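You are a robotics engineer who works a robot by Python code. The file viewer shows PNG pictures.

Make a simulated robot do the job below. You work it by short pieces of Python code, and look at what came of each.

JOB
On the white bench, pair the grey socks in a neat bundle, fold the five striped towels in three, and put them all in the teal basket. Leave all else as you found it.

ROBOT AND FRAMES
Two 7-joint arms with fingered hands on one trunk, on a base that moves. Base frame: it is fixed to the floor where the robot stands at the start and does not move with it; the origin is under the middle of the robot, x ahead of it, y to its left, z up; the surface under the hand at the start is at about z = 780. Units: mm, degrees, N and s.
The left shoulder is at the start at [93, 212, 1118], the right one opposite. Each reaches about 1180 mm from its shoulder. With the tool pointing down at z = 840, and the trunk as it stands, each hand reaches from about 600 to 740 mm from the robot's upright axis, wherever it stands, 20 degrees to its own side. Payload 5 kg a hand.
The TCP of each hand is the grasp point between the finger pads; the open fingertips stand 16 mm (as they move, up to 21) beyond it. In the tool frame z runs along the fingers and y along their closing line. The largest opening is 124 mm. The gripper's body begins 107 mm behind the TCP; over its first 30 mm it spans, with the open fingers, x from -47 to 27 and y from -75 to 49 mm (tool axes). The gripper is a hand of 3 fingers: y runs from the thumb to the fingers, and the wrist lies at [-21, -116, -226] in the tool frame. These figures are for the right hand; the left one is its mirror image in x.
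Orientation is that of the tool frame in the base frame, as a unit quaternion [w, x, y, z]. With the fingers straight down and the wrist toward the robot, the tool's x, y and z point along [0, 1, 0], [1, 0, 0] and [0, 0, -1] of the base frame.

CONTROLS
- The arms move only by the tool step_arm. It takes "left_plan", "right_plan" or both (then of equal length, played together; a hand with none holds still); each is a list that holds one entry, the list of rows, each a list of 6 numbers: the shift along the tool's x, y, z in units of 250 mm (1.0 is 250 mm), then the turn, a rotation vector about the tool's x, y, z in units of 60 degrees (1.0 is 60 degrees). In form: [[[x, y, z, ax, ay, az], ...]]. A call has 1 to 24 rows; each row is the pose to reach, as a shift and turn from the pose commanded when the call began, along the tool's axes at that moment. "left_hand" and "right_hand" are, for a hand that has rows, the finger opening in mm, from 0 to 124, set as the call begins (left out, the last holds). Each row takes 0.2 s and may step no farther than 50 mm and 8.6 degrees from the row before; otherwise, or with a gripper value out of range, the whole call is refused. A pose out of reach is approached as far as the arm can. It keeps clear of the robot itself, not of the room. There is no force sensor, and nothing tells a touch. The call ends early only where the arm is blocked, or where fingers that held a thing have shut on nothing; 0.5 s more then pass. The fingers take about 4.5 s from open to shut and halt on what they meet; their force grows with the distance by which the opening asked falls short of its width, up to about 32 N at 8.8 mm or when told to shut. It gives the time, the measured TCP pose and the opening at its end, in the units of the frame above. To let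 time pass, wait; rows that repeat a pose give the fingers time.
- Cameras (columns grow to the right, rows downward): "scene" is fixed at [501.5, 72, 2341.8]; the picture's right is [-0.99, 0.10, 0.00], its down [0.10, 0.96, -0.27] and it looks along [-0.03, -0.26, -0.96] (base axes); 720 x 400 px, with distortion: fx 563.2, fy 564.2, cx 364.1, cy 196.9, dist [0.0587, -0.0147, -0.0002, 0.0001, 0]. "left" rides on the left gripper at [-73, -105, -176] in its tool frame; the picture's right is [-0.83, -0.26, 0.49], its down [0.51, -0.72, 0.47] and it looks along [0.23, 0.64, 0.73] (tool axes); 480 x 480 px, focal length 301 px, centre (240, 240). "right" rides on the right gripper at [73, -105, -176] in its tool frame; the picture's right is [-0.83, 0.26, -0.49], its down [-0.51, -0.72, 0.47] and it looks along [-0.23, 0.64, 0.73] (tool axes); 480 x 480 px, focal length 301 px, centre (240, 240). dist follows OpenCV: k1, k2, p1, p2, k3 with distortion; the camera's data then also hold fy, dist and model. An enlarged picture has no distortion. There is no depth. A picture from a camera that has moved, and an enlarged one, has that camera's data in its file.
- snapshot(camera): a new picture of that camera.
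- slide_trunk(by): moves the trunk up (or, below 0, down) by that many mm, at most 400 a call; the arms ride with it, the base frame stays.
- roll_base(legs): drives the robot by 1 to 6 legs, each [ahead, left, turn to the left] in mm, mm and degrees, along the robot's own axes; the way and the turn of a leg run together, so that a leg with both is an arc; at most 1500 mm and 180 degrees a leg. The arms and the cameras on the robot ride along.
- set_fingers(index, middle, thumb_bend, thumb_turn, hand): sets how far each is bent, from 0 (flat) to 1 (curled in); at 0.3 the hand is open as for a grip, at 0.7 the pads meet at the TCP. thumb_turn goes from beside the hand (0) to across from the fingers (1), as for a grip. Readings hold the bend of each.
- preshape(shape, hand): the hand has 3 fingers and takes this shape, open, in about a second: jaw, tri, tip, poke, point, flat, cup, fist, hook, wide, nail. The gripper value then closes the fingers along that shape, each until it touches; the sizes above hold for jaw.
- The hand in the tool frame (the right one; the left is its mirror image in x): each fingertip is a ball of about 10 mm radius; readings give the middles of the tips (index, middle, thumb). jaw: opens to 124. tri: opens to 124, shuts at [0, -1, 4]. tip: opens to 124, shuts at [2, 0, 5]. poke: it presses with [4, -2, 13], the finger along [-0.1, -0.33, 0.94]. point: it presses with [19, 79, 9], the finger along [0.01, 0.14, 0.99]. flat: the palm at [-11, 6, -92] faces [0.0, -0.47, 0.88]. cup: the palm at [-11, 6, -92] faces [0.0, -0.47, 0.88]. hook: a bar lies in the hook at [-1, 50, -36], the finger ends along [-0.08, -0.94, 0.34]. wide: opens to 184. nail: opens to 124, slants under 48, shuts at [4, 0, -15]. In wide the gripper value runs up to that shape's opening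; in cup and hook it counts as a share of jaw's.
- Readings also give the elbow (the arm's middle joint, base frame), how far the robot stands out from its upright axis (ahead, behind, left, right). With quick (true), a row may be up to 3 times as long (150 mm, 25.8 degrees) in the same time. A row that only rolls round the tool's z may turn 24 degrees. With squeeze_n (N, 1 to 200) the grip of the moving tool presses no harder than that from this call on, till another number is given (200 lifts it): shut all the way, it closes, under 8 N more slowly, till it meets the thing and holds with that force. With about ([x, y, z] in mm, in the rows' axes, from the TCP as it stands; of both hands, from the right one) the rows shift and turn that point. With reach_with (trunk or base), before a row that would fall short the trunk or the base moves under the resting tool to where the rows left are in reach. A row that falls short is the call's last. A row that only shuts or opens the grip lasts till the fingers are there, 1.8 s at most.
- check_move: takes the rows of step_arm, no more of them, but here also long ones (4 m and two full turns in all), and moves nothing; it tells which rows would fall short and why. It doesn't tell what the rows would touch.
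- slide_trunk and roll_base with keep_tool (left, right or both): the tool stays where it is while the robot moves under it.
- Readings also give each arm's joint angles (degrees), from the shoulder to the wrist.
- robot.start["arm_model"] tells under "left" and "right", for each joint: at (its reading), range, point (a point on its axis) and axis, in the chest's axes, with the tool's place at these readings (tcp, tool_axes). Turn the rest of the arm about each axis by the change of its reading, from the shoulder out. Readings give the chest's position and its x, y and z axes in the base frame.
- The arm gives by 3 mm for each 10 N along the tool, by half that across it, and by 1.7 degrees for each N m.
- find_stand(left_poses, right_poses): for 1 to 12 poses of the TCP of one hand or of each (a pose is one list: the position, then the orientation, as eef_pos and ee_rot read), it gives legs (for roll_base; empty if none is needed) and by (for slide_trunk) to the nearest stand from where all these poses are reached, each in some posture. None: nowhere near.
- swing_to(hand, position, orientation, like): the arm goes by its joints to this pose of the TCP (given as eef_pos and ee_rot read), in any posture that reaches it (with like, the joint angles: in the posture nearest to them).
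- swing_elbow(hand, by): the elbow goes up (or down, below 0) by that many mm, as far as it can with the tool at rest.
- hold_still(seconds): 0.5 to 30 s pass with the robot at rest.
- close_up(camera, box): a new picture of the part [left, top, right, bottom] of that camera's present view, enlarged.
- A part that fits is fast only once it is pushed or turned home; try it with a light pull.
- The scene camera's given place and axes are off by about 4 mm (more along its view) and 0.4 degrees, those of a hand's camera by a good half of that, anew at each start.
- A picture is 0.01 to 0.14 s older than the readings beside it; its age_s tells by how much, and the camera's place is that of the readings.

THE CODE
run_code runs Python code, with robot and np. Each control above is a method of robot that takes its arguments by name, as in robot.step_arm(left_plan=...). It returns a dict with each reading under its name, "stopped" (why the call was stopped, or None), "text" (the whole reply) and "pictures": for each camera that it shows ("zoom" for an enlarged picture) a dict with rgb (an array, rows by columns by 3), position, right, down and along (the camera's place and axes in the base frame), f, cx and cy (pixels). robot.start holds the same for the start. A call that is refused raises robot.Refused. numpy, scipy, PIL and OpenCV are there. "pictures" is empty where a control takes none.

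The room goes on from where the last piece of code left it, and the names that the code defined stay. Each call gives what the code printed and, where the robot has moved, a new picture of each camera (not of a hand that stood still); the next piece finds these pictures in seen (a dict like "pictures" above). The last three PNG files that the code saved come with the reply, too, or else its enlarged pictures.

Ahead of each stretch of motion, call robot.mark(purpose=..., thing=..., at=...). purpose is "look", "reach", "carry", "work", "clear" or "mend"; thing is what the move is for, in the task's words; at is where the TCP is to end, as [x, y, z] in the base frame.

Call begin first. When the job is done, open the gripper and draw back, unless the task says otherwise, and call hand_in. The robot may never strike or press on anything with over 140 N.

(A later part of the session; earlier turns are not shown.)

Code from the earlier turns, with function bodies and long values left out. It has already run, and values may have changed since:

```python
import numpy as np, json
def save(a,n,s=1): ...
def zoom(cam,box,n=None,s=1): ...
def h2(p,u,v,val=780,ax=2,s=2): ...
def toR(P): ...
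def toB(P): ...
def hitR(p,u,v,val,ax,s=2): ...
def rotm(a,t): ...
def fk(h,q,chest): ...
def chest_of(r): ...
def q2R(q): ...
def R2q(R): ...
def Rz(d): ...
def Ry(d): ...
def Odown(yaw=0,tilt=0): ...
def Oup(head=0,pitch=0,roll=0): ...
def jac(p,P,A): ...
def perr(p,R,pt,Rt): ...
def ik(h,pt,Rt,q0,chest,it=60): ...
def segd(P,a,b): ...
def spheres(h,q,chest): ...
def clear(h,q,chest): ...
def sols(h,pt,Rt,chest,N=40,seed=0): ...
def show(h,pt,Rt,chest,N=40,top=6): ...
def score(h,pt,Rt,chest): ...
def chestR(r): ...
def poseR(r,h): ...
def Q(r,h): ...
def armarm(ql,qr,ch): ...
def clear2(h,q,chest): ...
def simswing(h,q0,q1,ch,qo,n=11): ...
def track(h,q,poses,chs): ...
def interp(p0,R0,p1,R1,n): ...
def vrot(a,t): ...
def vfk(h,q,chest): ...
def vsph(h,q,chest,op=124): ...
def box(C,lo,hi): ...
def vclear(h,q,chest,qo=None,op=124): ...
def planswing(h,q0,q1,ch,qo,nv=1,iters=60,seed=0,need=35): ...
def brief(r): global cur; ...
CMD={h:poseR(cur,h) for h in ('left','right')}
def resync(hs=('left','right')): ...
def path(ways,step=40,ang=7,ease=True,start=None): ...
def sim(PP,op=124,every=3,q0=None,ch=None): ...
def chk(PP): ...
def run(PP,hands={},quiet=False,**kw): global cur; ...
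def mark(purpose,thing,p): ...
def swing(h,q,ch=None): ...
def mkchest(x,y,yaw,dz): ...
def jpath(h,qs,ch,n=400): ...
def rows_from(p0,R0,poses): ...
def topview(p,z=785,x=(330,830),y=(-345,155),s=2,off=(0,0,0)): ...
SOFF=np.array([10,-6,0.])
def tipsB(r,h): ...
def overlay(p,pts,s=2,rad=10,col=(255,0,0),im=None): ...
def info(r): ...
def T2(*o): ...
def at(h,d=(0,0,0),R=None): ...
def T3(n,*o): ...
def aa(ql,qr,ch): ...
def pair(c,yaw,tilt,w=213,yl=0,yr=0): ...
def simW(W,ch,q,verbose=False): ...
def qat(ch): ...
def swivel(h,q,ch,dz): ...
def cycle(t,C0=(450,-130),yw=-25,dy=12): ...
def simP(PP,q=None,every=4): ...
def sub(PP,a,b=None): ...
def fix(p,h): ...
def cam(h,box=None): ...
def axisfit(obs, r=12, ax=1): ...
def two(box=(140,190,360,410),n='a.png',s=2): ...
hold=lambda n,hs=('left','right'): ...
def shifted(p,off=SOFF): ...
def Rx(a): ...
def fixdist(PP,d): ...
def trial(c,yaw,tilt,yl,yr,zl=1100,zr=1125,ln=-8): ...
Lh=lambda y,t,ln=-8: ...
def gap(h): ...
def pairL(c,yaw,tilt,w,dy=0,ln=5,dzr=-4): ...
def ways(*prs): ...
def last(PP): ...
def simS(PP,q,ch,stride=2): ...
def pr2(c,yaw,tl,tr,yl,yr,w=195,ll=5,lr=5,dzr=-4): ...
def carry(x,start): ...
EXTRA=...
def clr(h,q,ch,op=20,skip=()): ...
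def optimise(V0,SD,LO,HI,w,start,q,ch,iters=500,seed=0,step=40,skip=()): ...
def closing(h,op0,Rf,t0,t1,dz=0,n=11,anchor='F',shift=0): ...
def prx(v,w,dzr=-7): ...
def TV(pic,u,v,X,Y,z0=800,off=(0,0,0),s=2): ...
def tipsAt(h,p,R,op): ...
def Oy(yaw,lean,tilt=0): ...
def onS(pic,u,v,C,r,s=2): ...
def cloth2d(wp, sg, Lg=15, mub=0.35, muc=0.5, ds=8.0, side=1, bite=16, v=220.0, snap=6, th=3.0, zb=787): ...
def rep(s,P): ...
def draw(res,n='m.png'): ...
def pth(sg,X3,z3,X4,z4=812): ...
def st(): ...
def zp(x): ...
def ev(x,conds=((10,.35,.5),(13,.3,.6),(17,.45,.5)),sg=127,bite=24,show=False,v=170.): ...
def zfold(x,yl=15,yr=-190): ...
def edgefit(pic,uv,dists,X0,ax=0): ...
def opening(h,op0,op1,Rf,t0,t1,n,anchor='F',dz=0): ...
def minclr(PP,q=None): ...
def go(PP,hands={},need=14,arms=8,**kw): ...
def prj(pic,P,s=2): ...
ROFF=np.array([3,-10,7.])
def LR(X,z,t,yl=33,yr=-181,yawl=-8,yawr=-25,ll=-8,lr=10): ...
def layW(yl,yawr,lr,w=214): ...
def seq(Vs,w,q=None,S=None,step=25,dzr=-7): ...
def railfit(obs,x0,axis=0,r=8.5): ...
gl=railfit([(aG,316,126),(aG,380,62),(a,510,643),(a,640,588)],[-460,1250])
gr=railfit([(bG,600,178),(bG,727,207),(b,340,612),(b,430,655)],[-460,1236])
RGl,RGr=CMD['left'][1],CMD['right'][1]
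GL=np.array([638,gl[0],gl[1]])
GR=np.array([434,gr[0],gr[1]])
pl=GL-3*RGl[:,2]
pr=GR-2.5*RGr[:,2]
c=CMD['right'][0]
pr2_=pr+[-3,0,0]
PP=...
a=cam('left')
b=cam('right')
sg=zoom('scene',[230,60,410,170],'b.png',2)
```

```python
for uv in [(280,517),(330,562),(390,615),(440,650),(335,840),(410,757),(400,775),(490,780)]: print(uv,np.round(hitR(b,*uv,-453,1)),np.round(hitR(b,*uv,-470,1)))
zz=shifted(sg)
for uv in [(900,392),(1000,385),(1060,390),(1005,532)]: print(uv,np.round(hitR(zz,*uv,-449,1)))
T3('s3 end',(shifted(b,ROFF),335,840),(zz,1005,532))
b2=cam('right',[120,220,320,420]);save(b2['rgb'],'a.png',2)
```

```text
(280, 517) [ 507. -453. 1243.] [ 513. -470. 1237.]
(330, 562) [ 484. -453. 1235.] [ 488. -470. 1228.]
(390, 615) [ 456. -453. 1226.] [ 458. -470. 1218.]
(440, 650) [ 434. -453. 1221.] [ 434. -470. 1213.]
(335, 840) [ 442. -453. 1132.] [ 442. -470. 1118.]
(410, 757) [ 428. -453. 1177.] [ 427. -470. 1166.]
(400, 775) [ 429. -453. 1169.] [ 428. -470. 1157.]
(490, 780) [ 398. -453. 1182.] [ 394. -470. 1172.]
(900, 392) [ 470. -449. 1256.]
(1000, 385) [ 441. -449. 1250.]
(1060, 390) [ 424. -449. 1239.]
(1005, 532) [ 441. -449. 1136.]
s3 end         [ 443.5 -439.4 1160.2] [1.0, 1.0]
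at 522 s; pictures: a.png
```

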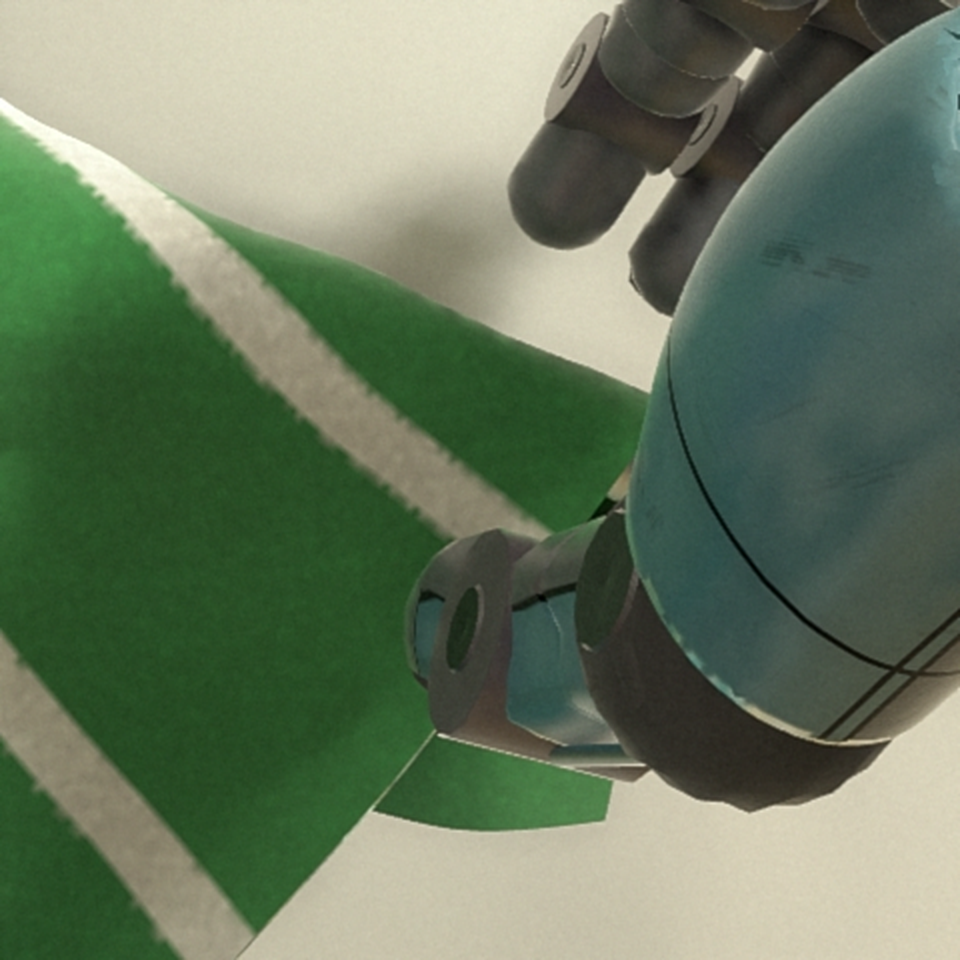

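```python
print(np.round(hitR(b2,640,455,-455,1)),np.round(hitR(b2,590,517,-453,1)))
GR=np.array([440,gr[0],gr[1]]);pr=GR-2.5*RGr[:,2];u=RGr[:,2]*[0,1,1]/.96
mark('mend','green towel',GR+[0,-22,24])
go({'right':[(pr-9*u+[-3,0,0],RGr),(pr-3*u,RGr),(pr,RGr)]},quiet=True)
run(hold(8,['right']),{'right':0},squeeze_n=8,quiet=True);print(gap('right'))
PP={'right':[(pr-d*u,RGr) for d in (4,9,14,19,24)]+[(GR+[x,y,z],RGr) for x,y,z in((0,12,27),(-1,2,30),(-2,-8,29),(-3,-16,27),(-4,-22,25))]}
go(PP);st()
a=cam('left');b=cam('right');save(np.hstack([a['rgb'],b['rgb']]),'a.png',2);sg=zoom('scene',[230,60,410,170],'b.png',2)
```

```text
[ 415. -455. 1238.] [ 418. -453. 1226.]
clear (52, 'railG', 'h3', 'r', 2) arms 76 e 0
[34.  36.2]
clear (39, 'wallY', 'kn', 'r', 9) arms 64 e 0
t 530.0 stopped: None | base [-129.4, -28.3, -20.1] trunk [-558.0, 5.0]
  left pR [ 637.5 -398.  1274.1] z [0.05, -0.5, -0.86] y [0.07, -0.86, 0.5] open 0.0 q [ 82  29 -57  77  95 -47 -26] elb [ 432.  181. 1271.]
  right pR [ 434.6 -482.3 1258.7] z [0.29, -0.62, -0.73] y [0.07, -0.74, 0.67] open 4.8 q [  47    7  -31  115  -54 -106   51] elb [  63. -388. 1022.]
left [ 638.  -397.8 1272.7] [-0.5 -0.2  1.4] [[-8.9, 8.7, 5.0], [16.0, 11.0, 4.0], [-0.3, -8.9, 3.1]] [-0.1 -0.3 -0.3] [19.7 25.7]
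right [ 436.  -483.9 1258.3] [-1.4  1.6  0.4] [[8.9, 12.2, 3.9], [-16.7, 10.5, 4.9], [1.4, -8.8, 1.5]] [ 0.  -0.1 -0.1] [22.4 26.7]
at 531 s; pictures: scene, right, a.png, b.png
```

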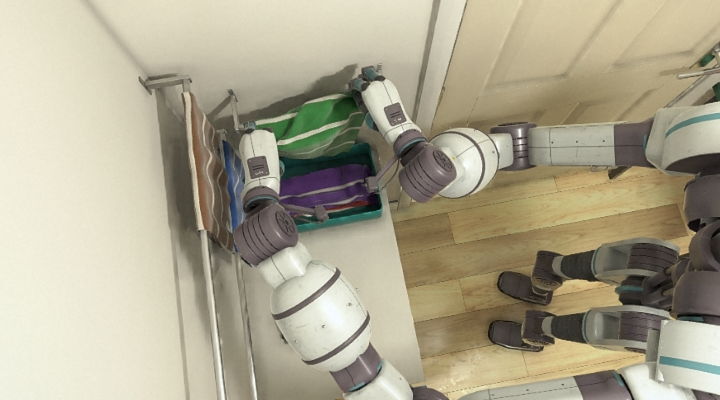

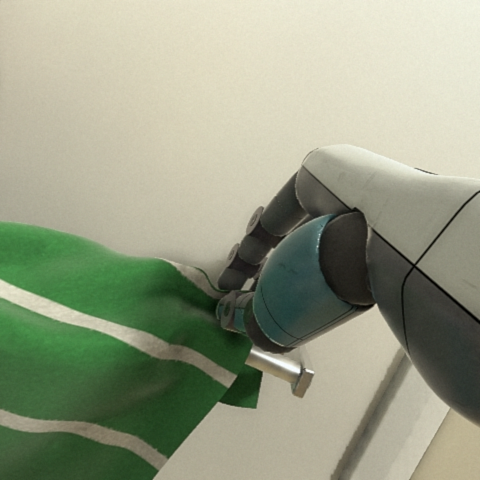

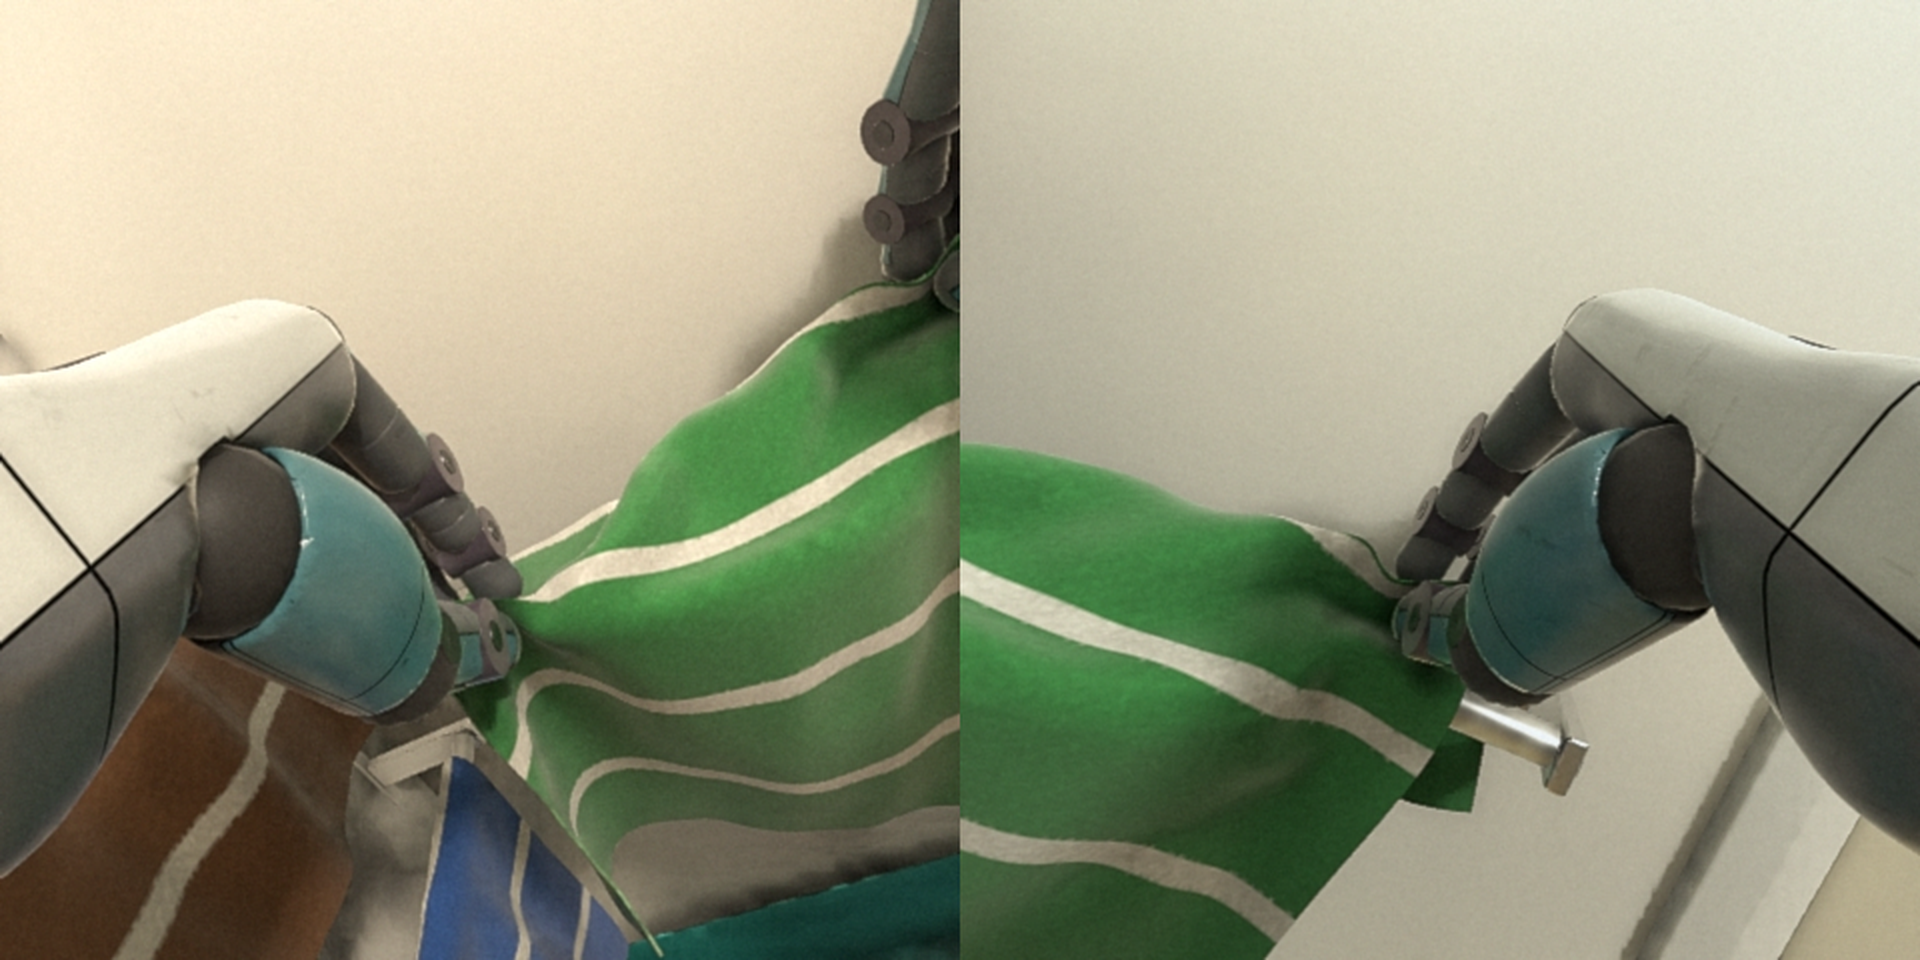

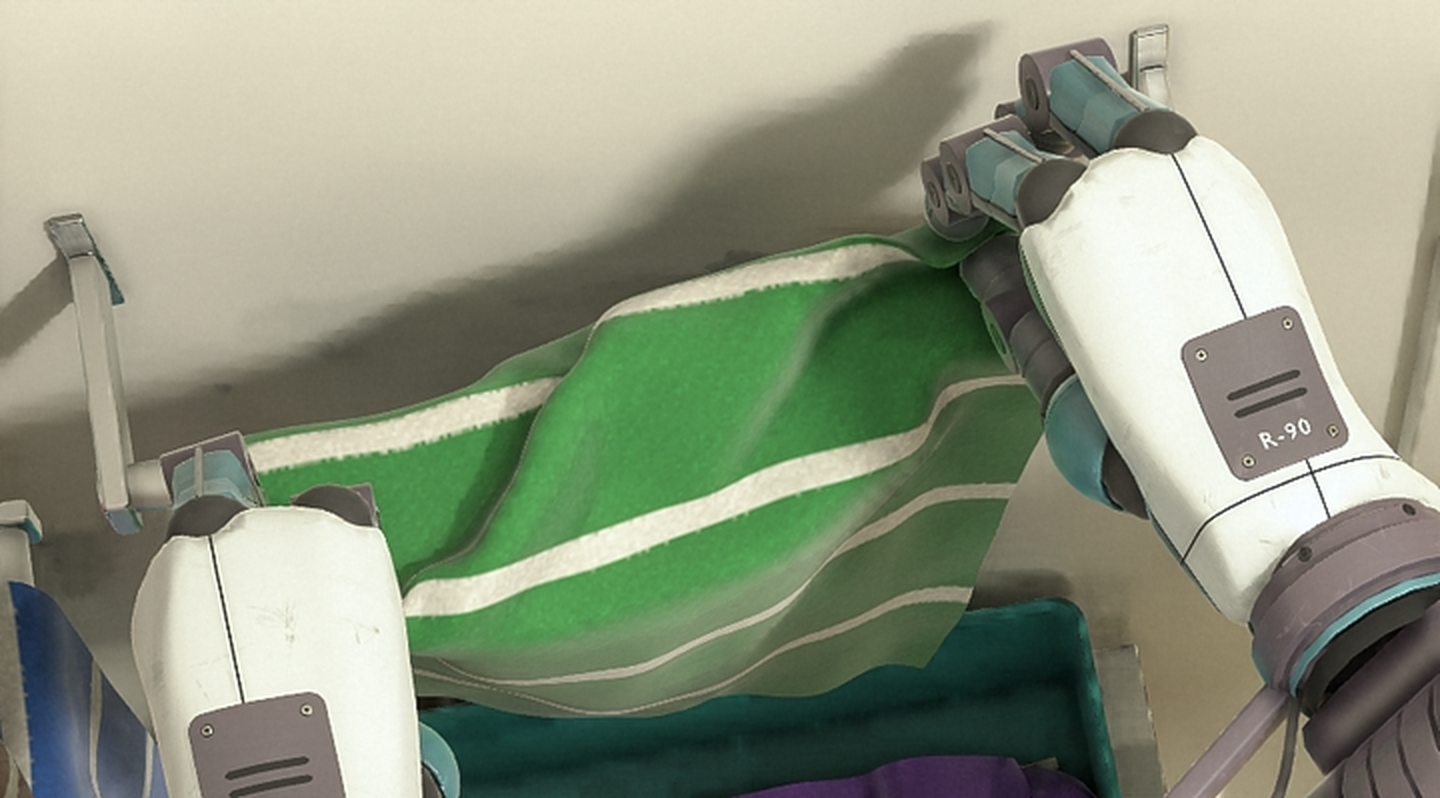

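```python
mark('reach','green towel',pl)
go({'left':[(GL+[0,y,z],RGl) for y,z in((59,19),(59,6),(56,-9),(51,-21),(48,-27))]},quiet=True)
run(hold(3,['left']),{'left':22},quiet=True)
PP=path({'left':[(GL+[0,54,-4],RGl),(GL+[0,48,26],RGl),(GL+[0,24,33],RGl),(pl-17*RGl[:,2],RGl)]},step=15)
go(PP,{'left':48});st()
a=cam('left');b=cam('right');save(np.hstack([a['rgb'],b['rgb']]),'a.png',2);sg=zoom('scene',[230,60,410,170],'b.png',2)
```

```text
clear (28, 'brown', 'fore0', 'l', 3) arms 68 e 0
clear (27, 'brown', 'fore0', 'l', 7) arms 64 e 0
t 536.4 stopped: None | base [-129.4, -28.4, -20.1] trunk [-558.0, 5.0]
  left pR [ 636.2 -446.6 1265.6] z [0.05, -0.5, -0.86] y [0.07, -0.86, 0.5] open 46.2 q [ 83  24 -58  72  94 -46 -27] elb [ 431.  138. 1274.]
  right pR [ 434.7 -482.4 1258.8] z [0.29, -0.62, -0.73] y [0.07, -0.74, 0.67] open 5.1 q [  47    7  -31  115  -54 -106   51] elb [  63. -388. 1022.]
left [ 637.1 -445.9 1264. ] [-0.9 -0.7  1.6] [[-9.4, 33.4, 5.1], [16.4, 33.1, 4.5], [0.4, -33.9, 3.1]] [-0.1 -0.3 -0.3] [68.  68.9]
right [ 436.  -483.9 1258.3] [-1.3  1.5  0.5] [[9.1, 11.0, 3.9], [-16.7, 10.5, 4.9], [1.4, -8.8, 1.5]] [ 0.  -0.1 -0.1] [21.4 26.7]
at 538 s; pictures: scene, left, a.png, b.png
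```

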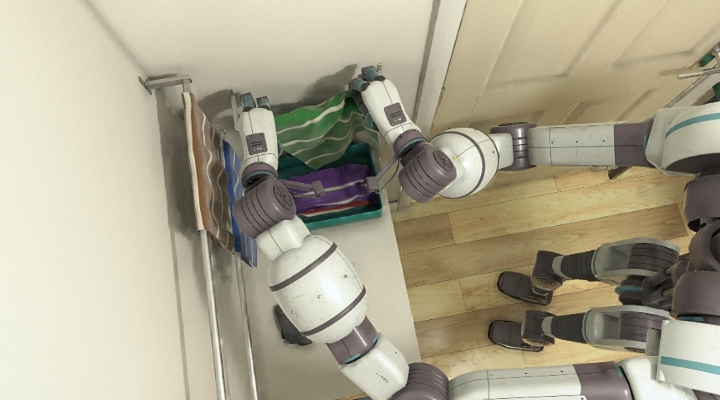

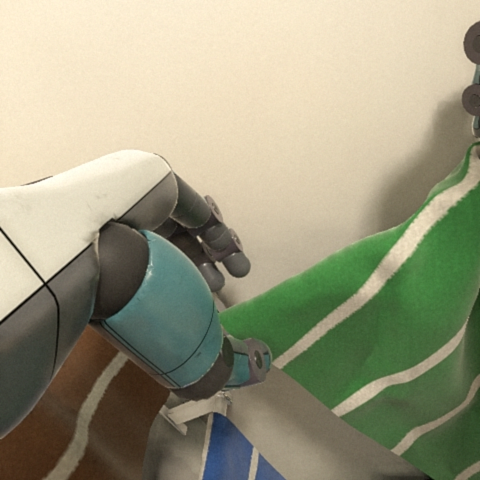

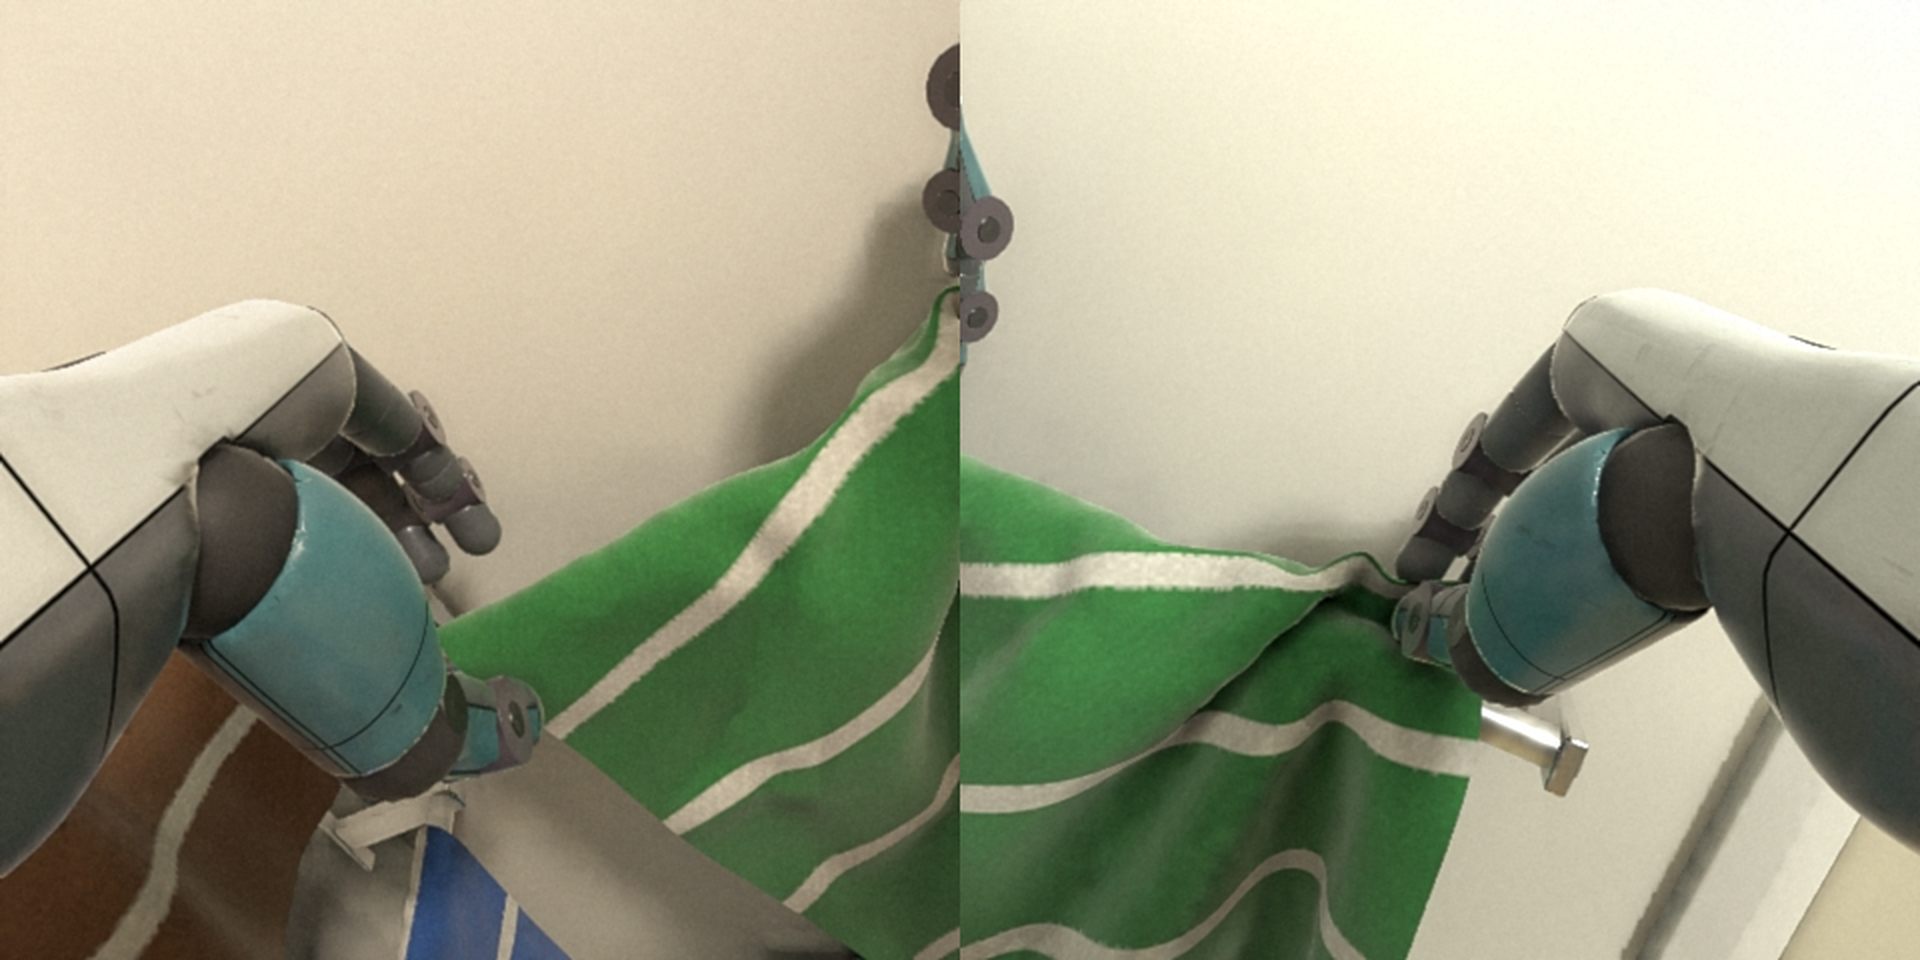

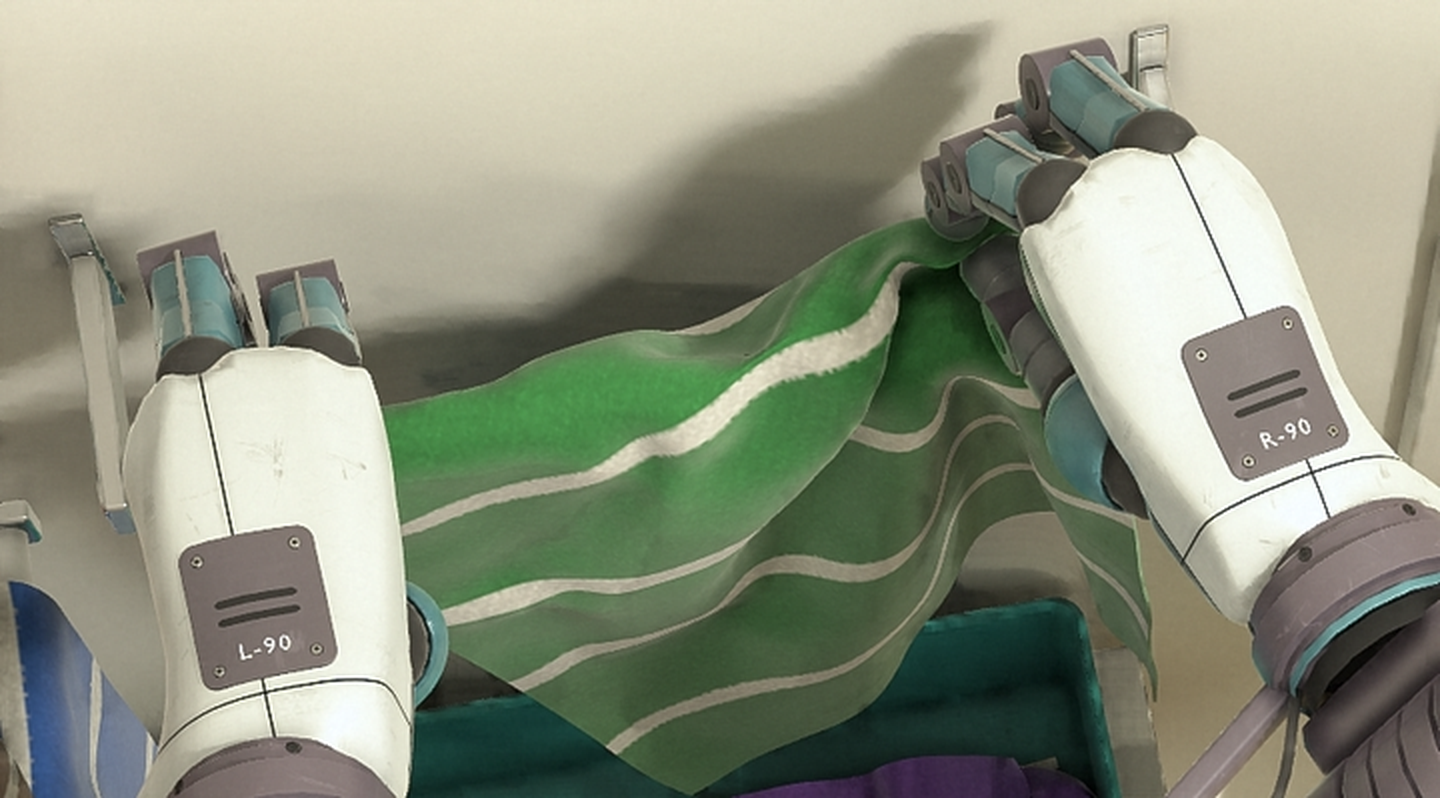

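```python
a2=cam('left',[160,240,360,440]);save(a2['rgb'],'a.png',2)
for uv in [(440,628),(447,660),(555,735),(675,828),(795,905),(600,700),(700,615)]: print(uv,np.round(hitR(a,*uv,-448,1)))
```

```text
(440, 628) [ 655. -448. 1264.]
(447, 660) [ 661. -448. 1250.]
(555, 735) [ 646. -448. 1198.]
(675, 828) [ 630. -448. 1127.]
(795, 905) [ 607. -448. 1057.]
(600, 700) [ 622. -448. 1205.]
(700, 615) [ 573. -448. 1223.]
at 538 s; pictures: a.png
```

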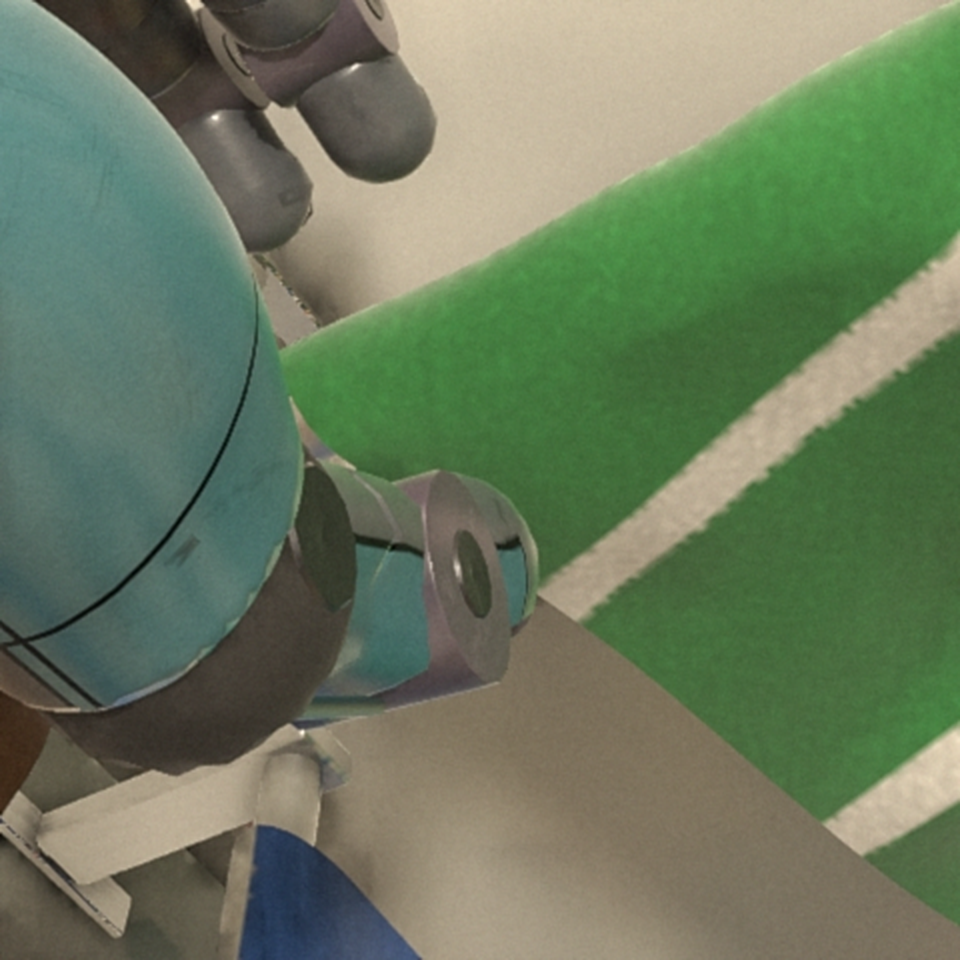

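```python
pl=GL+[-2,0,0]-3*RGl[:,2]
mark('reach','green towel',pl)
go({'left':[(pl-9*RGl[:,2],RGl),(pl-3*RGl[:,2],RGl),(pl,RGl)]},quiet=True)
run(hold(8,['left']),{'left':0},squeeze_n=8,quiet=True)
mark('carry','green towel',GL+[0,60,55])
c=CMD['right'][0]
PP={'left':[(pl-d*RGl[:,2],RGl) for d in (4,9,14,19,25,33)],'right':[(c+[1*i,4*i,1.5*i],RGr) for i in range(1,7)]}
go(PP,quiet=True);st()
S=dict(CMD)
VT=[([538,-395,1312,-90,30,38,5,16,0,12],200,-45),([548,-315,1300,-80,26,34,8,20,0,18],200,-48),([590,-185,1255,-40,20,32,3,4,6,18],202,-48),([655,-68,1200,0,20,20,-8,-22,8,10],204,-48)]
PP=path(ways(*[prx(*v) for v in VT]),step=28);simP(PP);chk(PP)
a,b=two()
```

```text
clear (29, 'brown', 'fore0', 'l', 0) arms 59 e 0
clear (29, 'brown', 'fore0', 'l', 0) arms 56 e 0
left [ 634.4 -437.9 1277.9] [-0.9 -0.3  1.2] [[-8.8, 11.2, 4.3], [14.5, 14.4, 3.8], [-0.6, -7.8, 2.2]] [-0.1 -0.3 -0.3] [20.8 26.9]
right [ 442.  -459.9 1267.3] [-1.   1.5 -0.1] [[9.1, 11.0, 3.9], [-16.7, 10.5, 4.9], [1.4, -8.8, 1.5]] [ 0.   0.  -0.1] [21.4 26.7]
sim n 21 e 0 clear (30, 'brown', 'kn', 'r', 20) lim (5, 'r', 6, 2) arms (41, 'cam', 'cam', 18) |q6|min 47
    [ 72  72 -61 121  34 -68  75] [ 53  -8 -35  92  -6 -86  40] Relb [ 146. -279. 1062.]
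every row is in reach
left fingertips at the last pose, as now bent (base frame): [[662.0, 76.0, 1202.0], [666.0, 99.0, 1200.0], [644.0, 85.0, 1196.0]]
right fingertips at the last pose, as now bent (base frame): [[679.0, -112.0, 1153.0], [672.0, -135.0, 1149.0], [659.0, -113.0, 1148.0]]
at 545 s; pictures: scene, right, left, a.png
```

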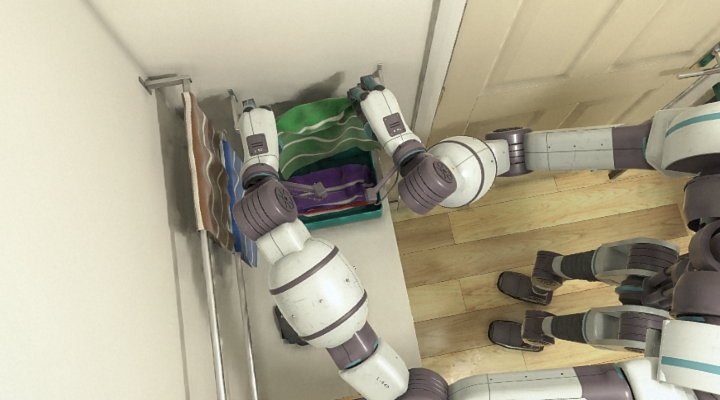

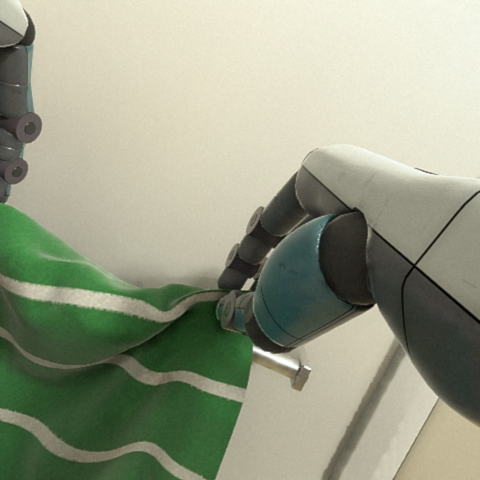

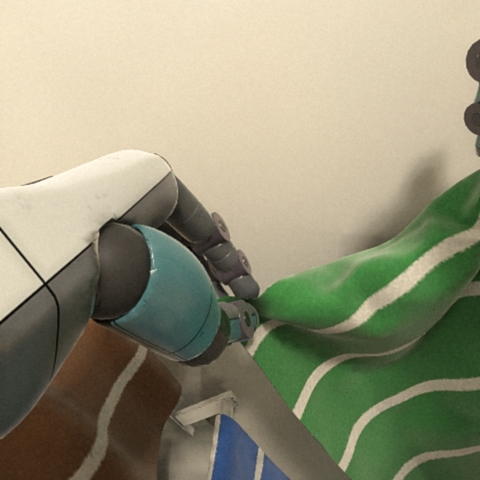

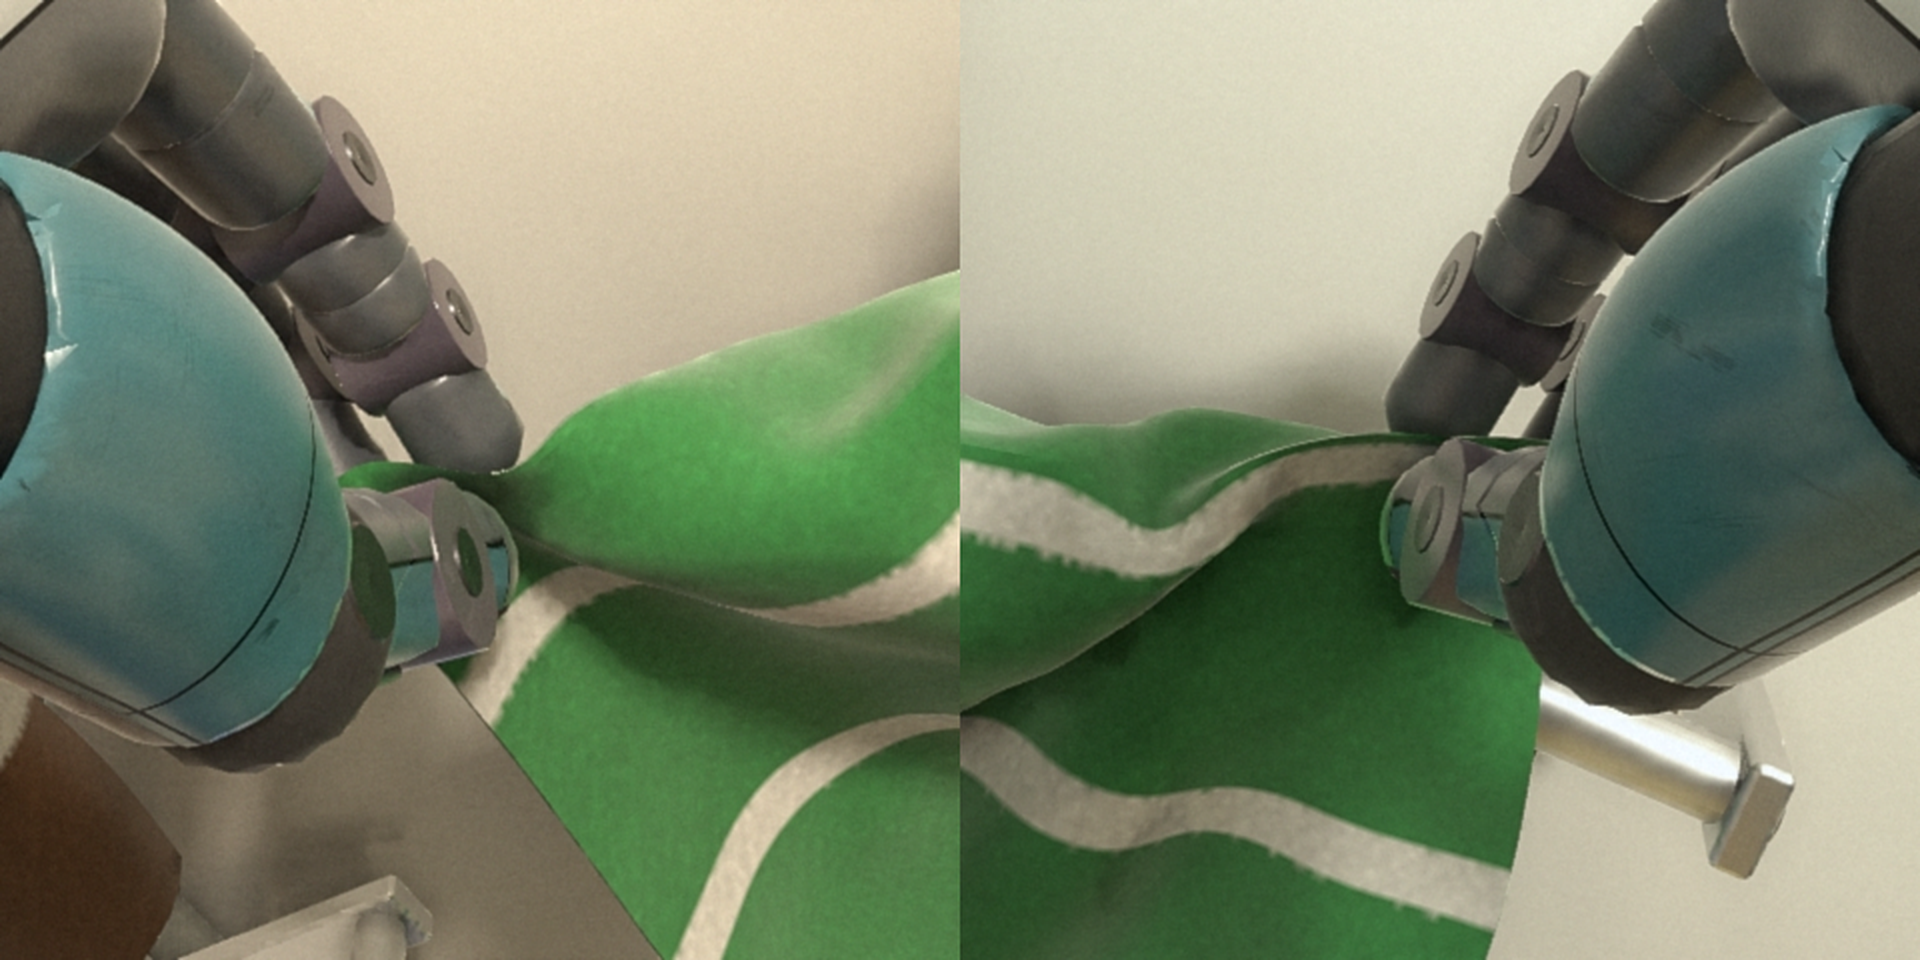

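```python
VT=[([538,-395,1312,-90,30,38,5,16,0,12],206,-45),([548,-315,1300,-80,26,34,8,20,0,18],208,-48),([585,-185,1255,-40,20,32,3,4,6,18],207,-48),([650,-66,1195,0,20,20,-8,-22,8,10],206,-48)]
PP=path(ways(*[prx(*v) for v in VT]),step=24)
mark('carry','green towel',PP['left'][-1][0])
go(PP,squeeze_n=13);st()
a=cam('left');b=cam('right');save(np.hstack([a['rgb'],b['rgb']]),'a.png',2);zs=zoom('scene',[230,130,420,400],'b.png',2)
```

```text
clear (32, 'brown', 'fore0', 'l', 0) arms 43 e 0
t 551.7 stopped: None | base [-129.4, -28.4, -20.1] trunk [-558.0, 5.0]
  left pR [ 649.8   37.1 1196.1] z [0.34, -0.18, -0.92] y [0.93, -0.08, 0.36] open 6.6 q [ 69  73 -59 122  33 -68  75] elb [ 294.  512. 1309.]
  right pR [ 648.7 -168.  1147.1] z [0.32, 0.04, -0.95] y [0.87, -0.4, 0.28] open 1.1 q [ 61   2 -48  93   6 -86  54] elb [ 153. -368. 1104.]
left [ 650.   37. 1195.] [-0.2  0.1  1.1] [[-7.8, 11.8, 4.5], [16.2, 11.9, 3.2], [1.7, -6.7, 1.9]] [-0. -0.  0.] [21.  23.6]
right [ 650. -169. 1147.] [-1.3  1.   0.1] [[8.6, 11.6, 4.2], [-16.2, 7.8, 4.1], [0.0, -8.9, 3.1]] [-0.1 -0.1  0.1] [22.3 23.3]
at 553 s; pictures: scene, right, left, a.png, b.png
```

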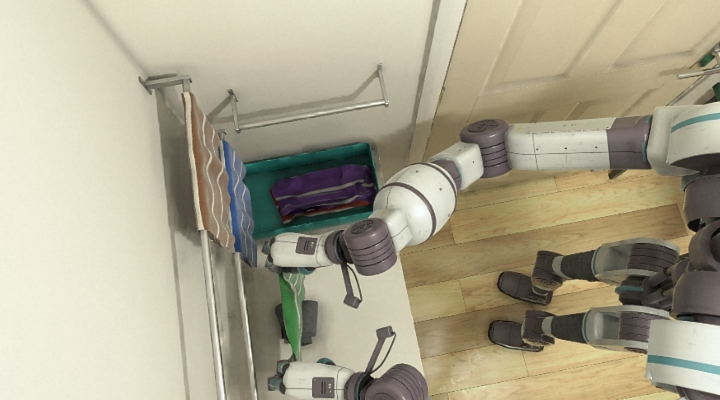

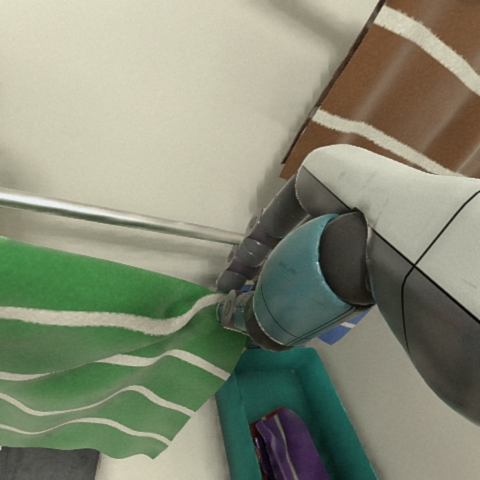

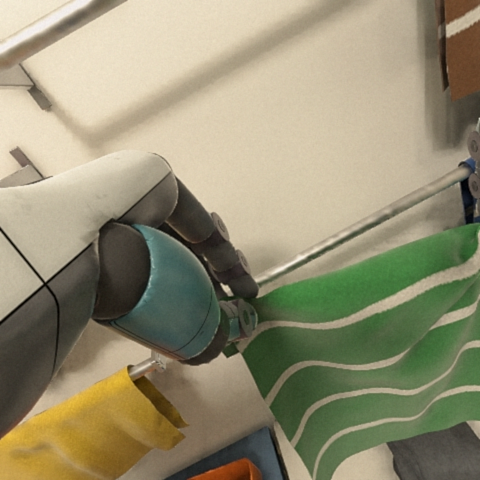

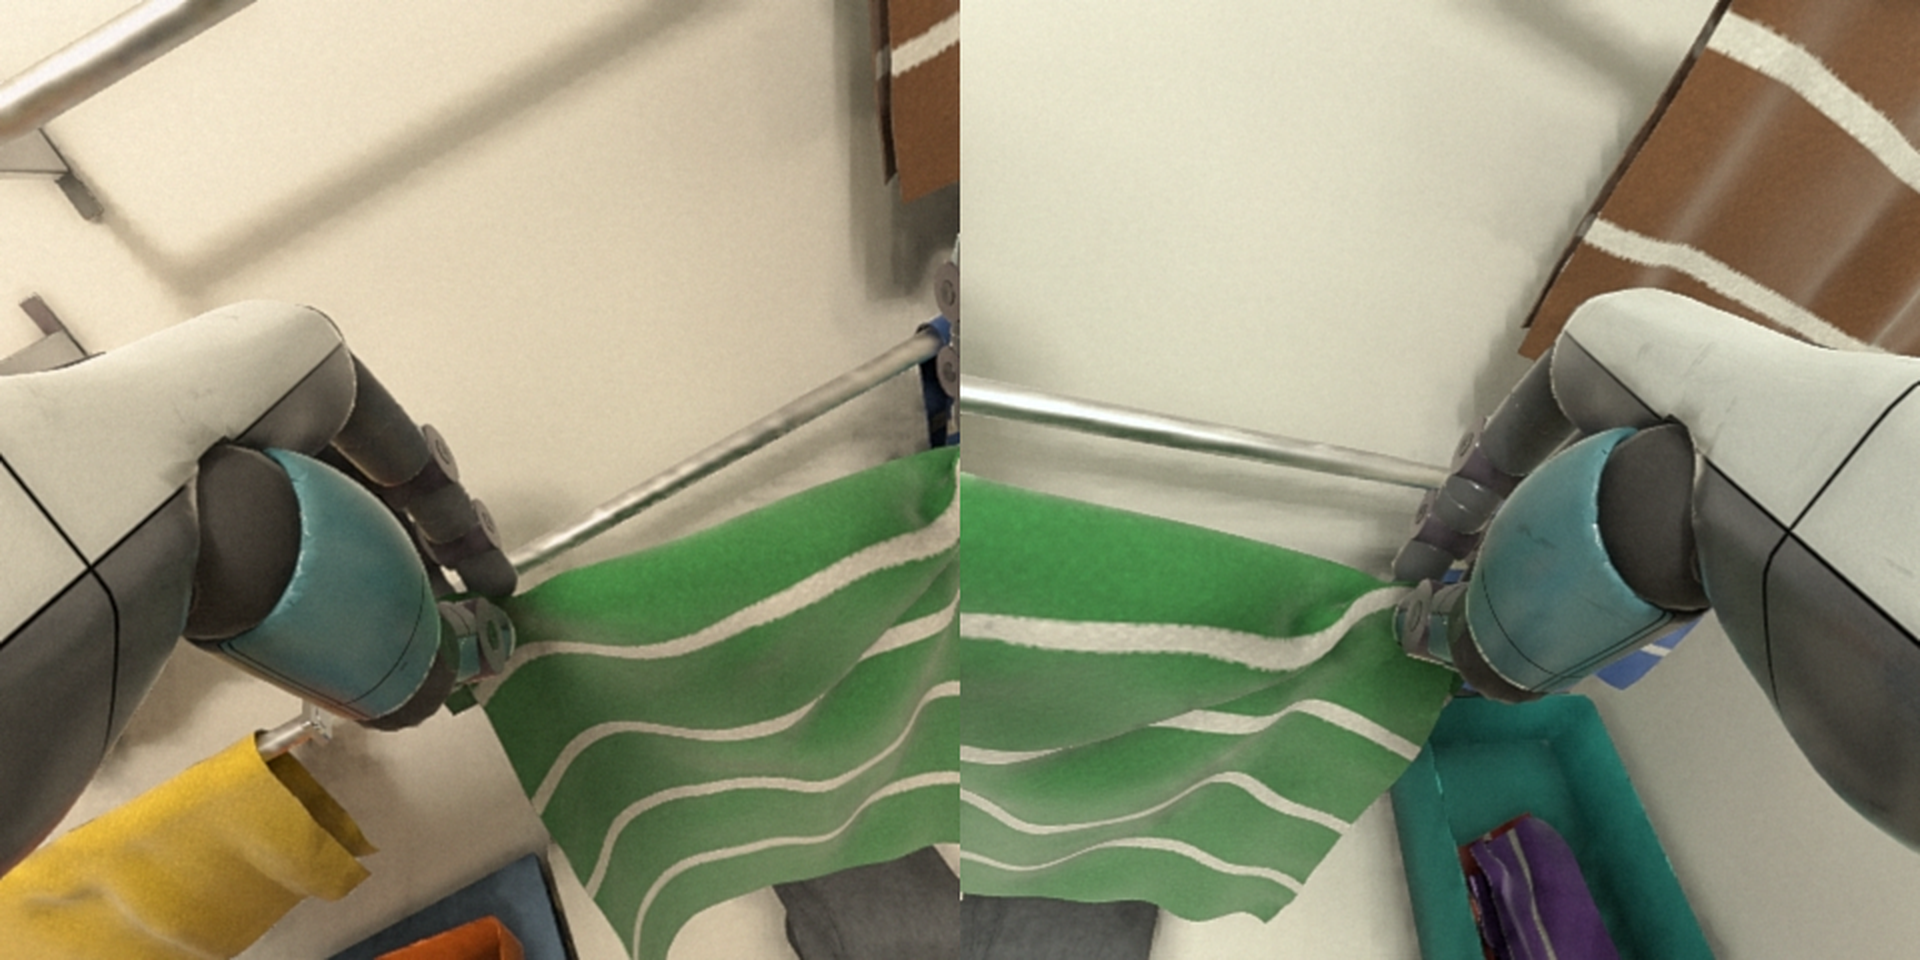

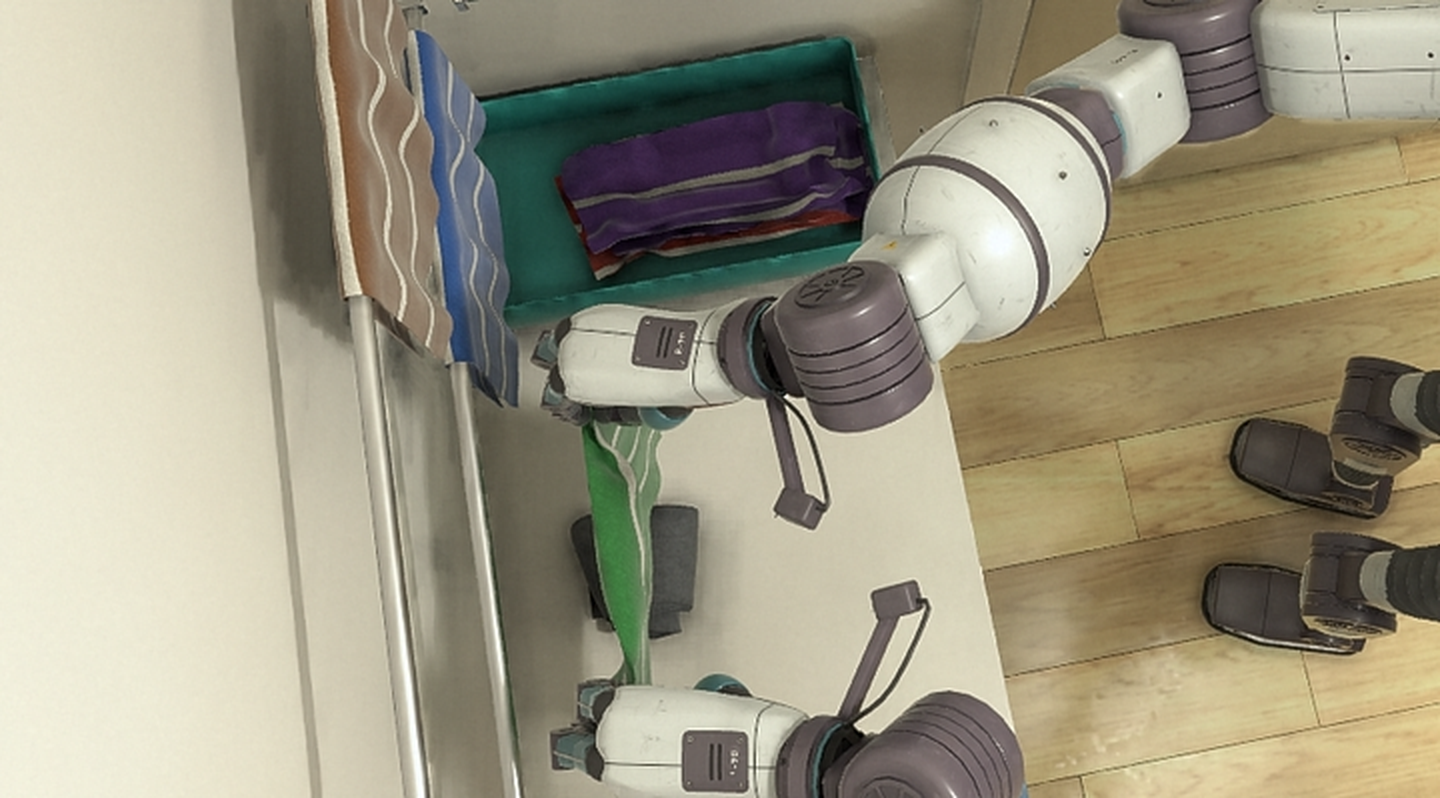

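```python
aB,bB=a,b
def LR2(Xl,zl,Xr,zr,t,yl=37,yr=-171,yawl=-8,yawr=-21,ll=-8,lr=6): return ((Xl,yl,zl),Lh(yawl,t,ll)),((Xr,yr,zr),Oy(yawr,lr,t))
W=ways(LR2(680,1170,677,1122,22,lr=9),LR2(664,1122,661,1075,20,lr=8),LR2(595,1052,594,1005,15),LR2(505,975,512,930,12),LR2(425,905,445,862,10),LR2(394,852,420,826,5,ll=-5),LR2(388,824,412,812,2,ll=-4,lr=4))
PP=path(W,step=20);simP(PP)
mark('carry','green towel',PP['left'][-1][0])
go(PP);st()
zs=zoom('scene',[260,240,420,390]);save(topview(zs,790,(350,760),(-280,140),2.5,SOFF),'b.png')
a=cam('left');b=cam('right');save(np.hstack([a['rgb'],b['rgb']]),'a.png',2)
```

```text
sim n 28 e 0 clear (16, 'brown', 'kn', 'r', 2) lim (9, 'l', 4, 20) arms (45, 'cam', 'cam', 2) |q6|min 62
    [ 40  67 -77 130   4 -70  98] [ 33  19 -59 107   0 -79  60] Relb [ -71. -418.  963.]
clear (16, 'brown', 'kn', 'r', 2) arms 45 e 0
t 559.4 stopped: None | base [-129.4, -28.4, -20.1] trunk [-558.0, 5.0]
  left pR [389.3  37.4 823.9] z [0.04, -0.07, -1.0] y [0.99, -0.13, 0.05] open 6.6 q [ 41  67 -78 129   4 -70  99] elb [ 254.  505. 1194.]
  right pR [ 412.1 -170.2  810.8] z [0.06, 0.05, -1.0] y [0.93, -0.36, 0.04] open 1.1 q [ 33  19 -59 107   0 -79  60] elb [ -72. -415.  962.]
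left [388.  37. 824.] [ 1.3  0.4 -0.1] [[-7.8, 11.8, 4.5], [16.2, 11.9, 3.2], [1.7, -6.7, 1.9]] [ 0.3 -0.2  0.1] [21.  23.6]
right [ 412. -171.  812.] [ 0.1  0.8 -1.2] [[8.6, 11.6, 4.2], [-16.2, 7.8, 4.1], [0.0, -8.9, 3.1]] [ 0.  -0.2 -0.2] [22.3 23.3]
at 559 s; pictures: scene, right, left, b.png, a.png
```

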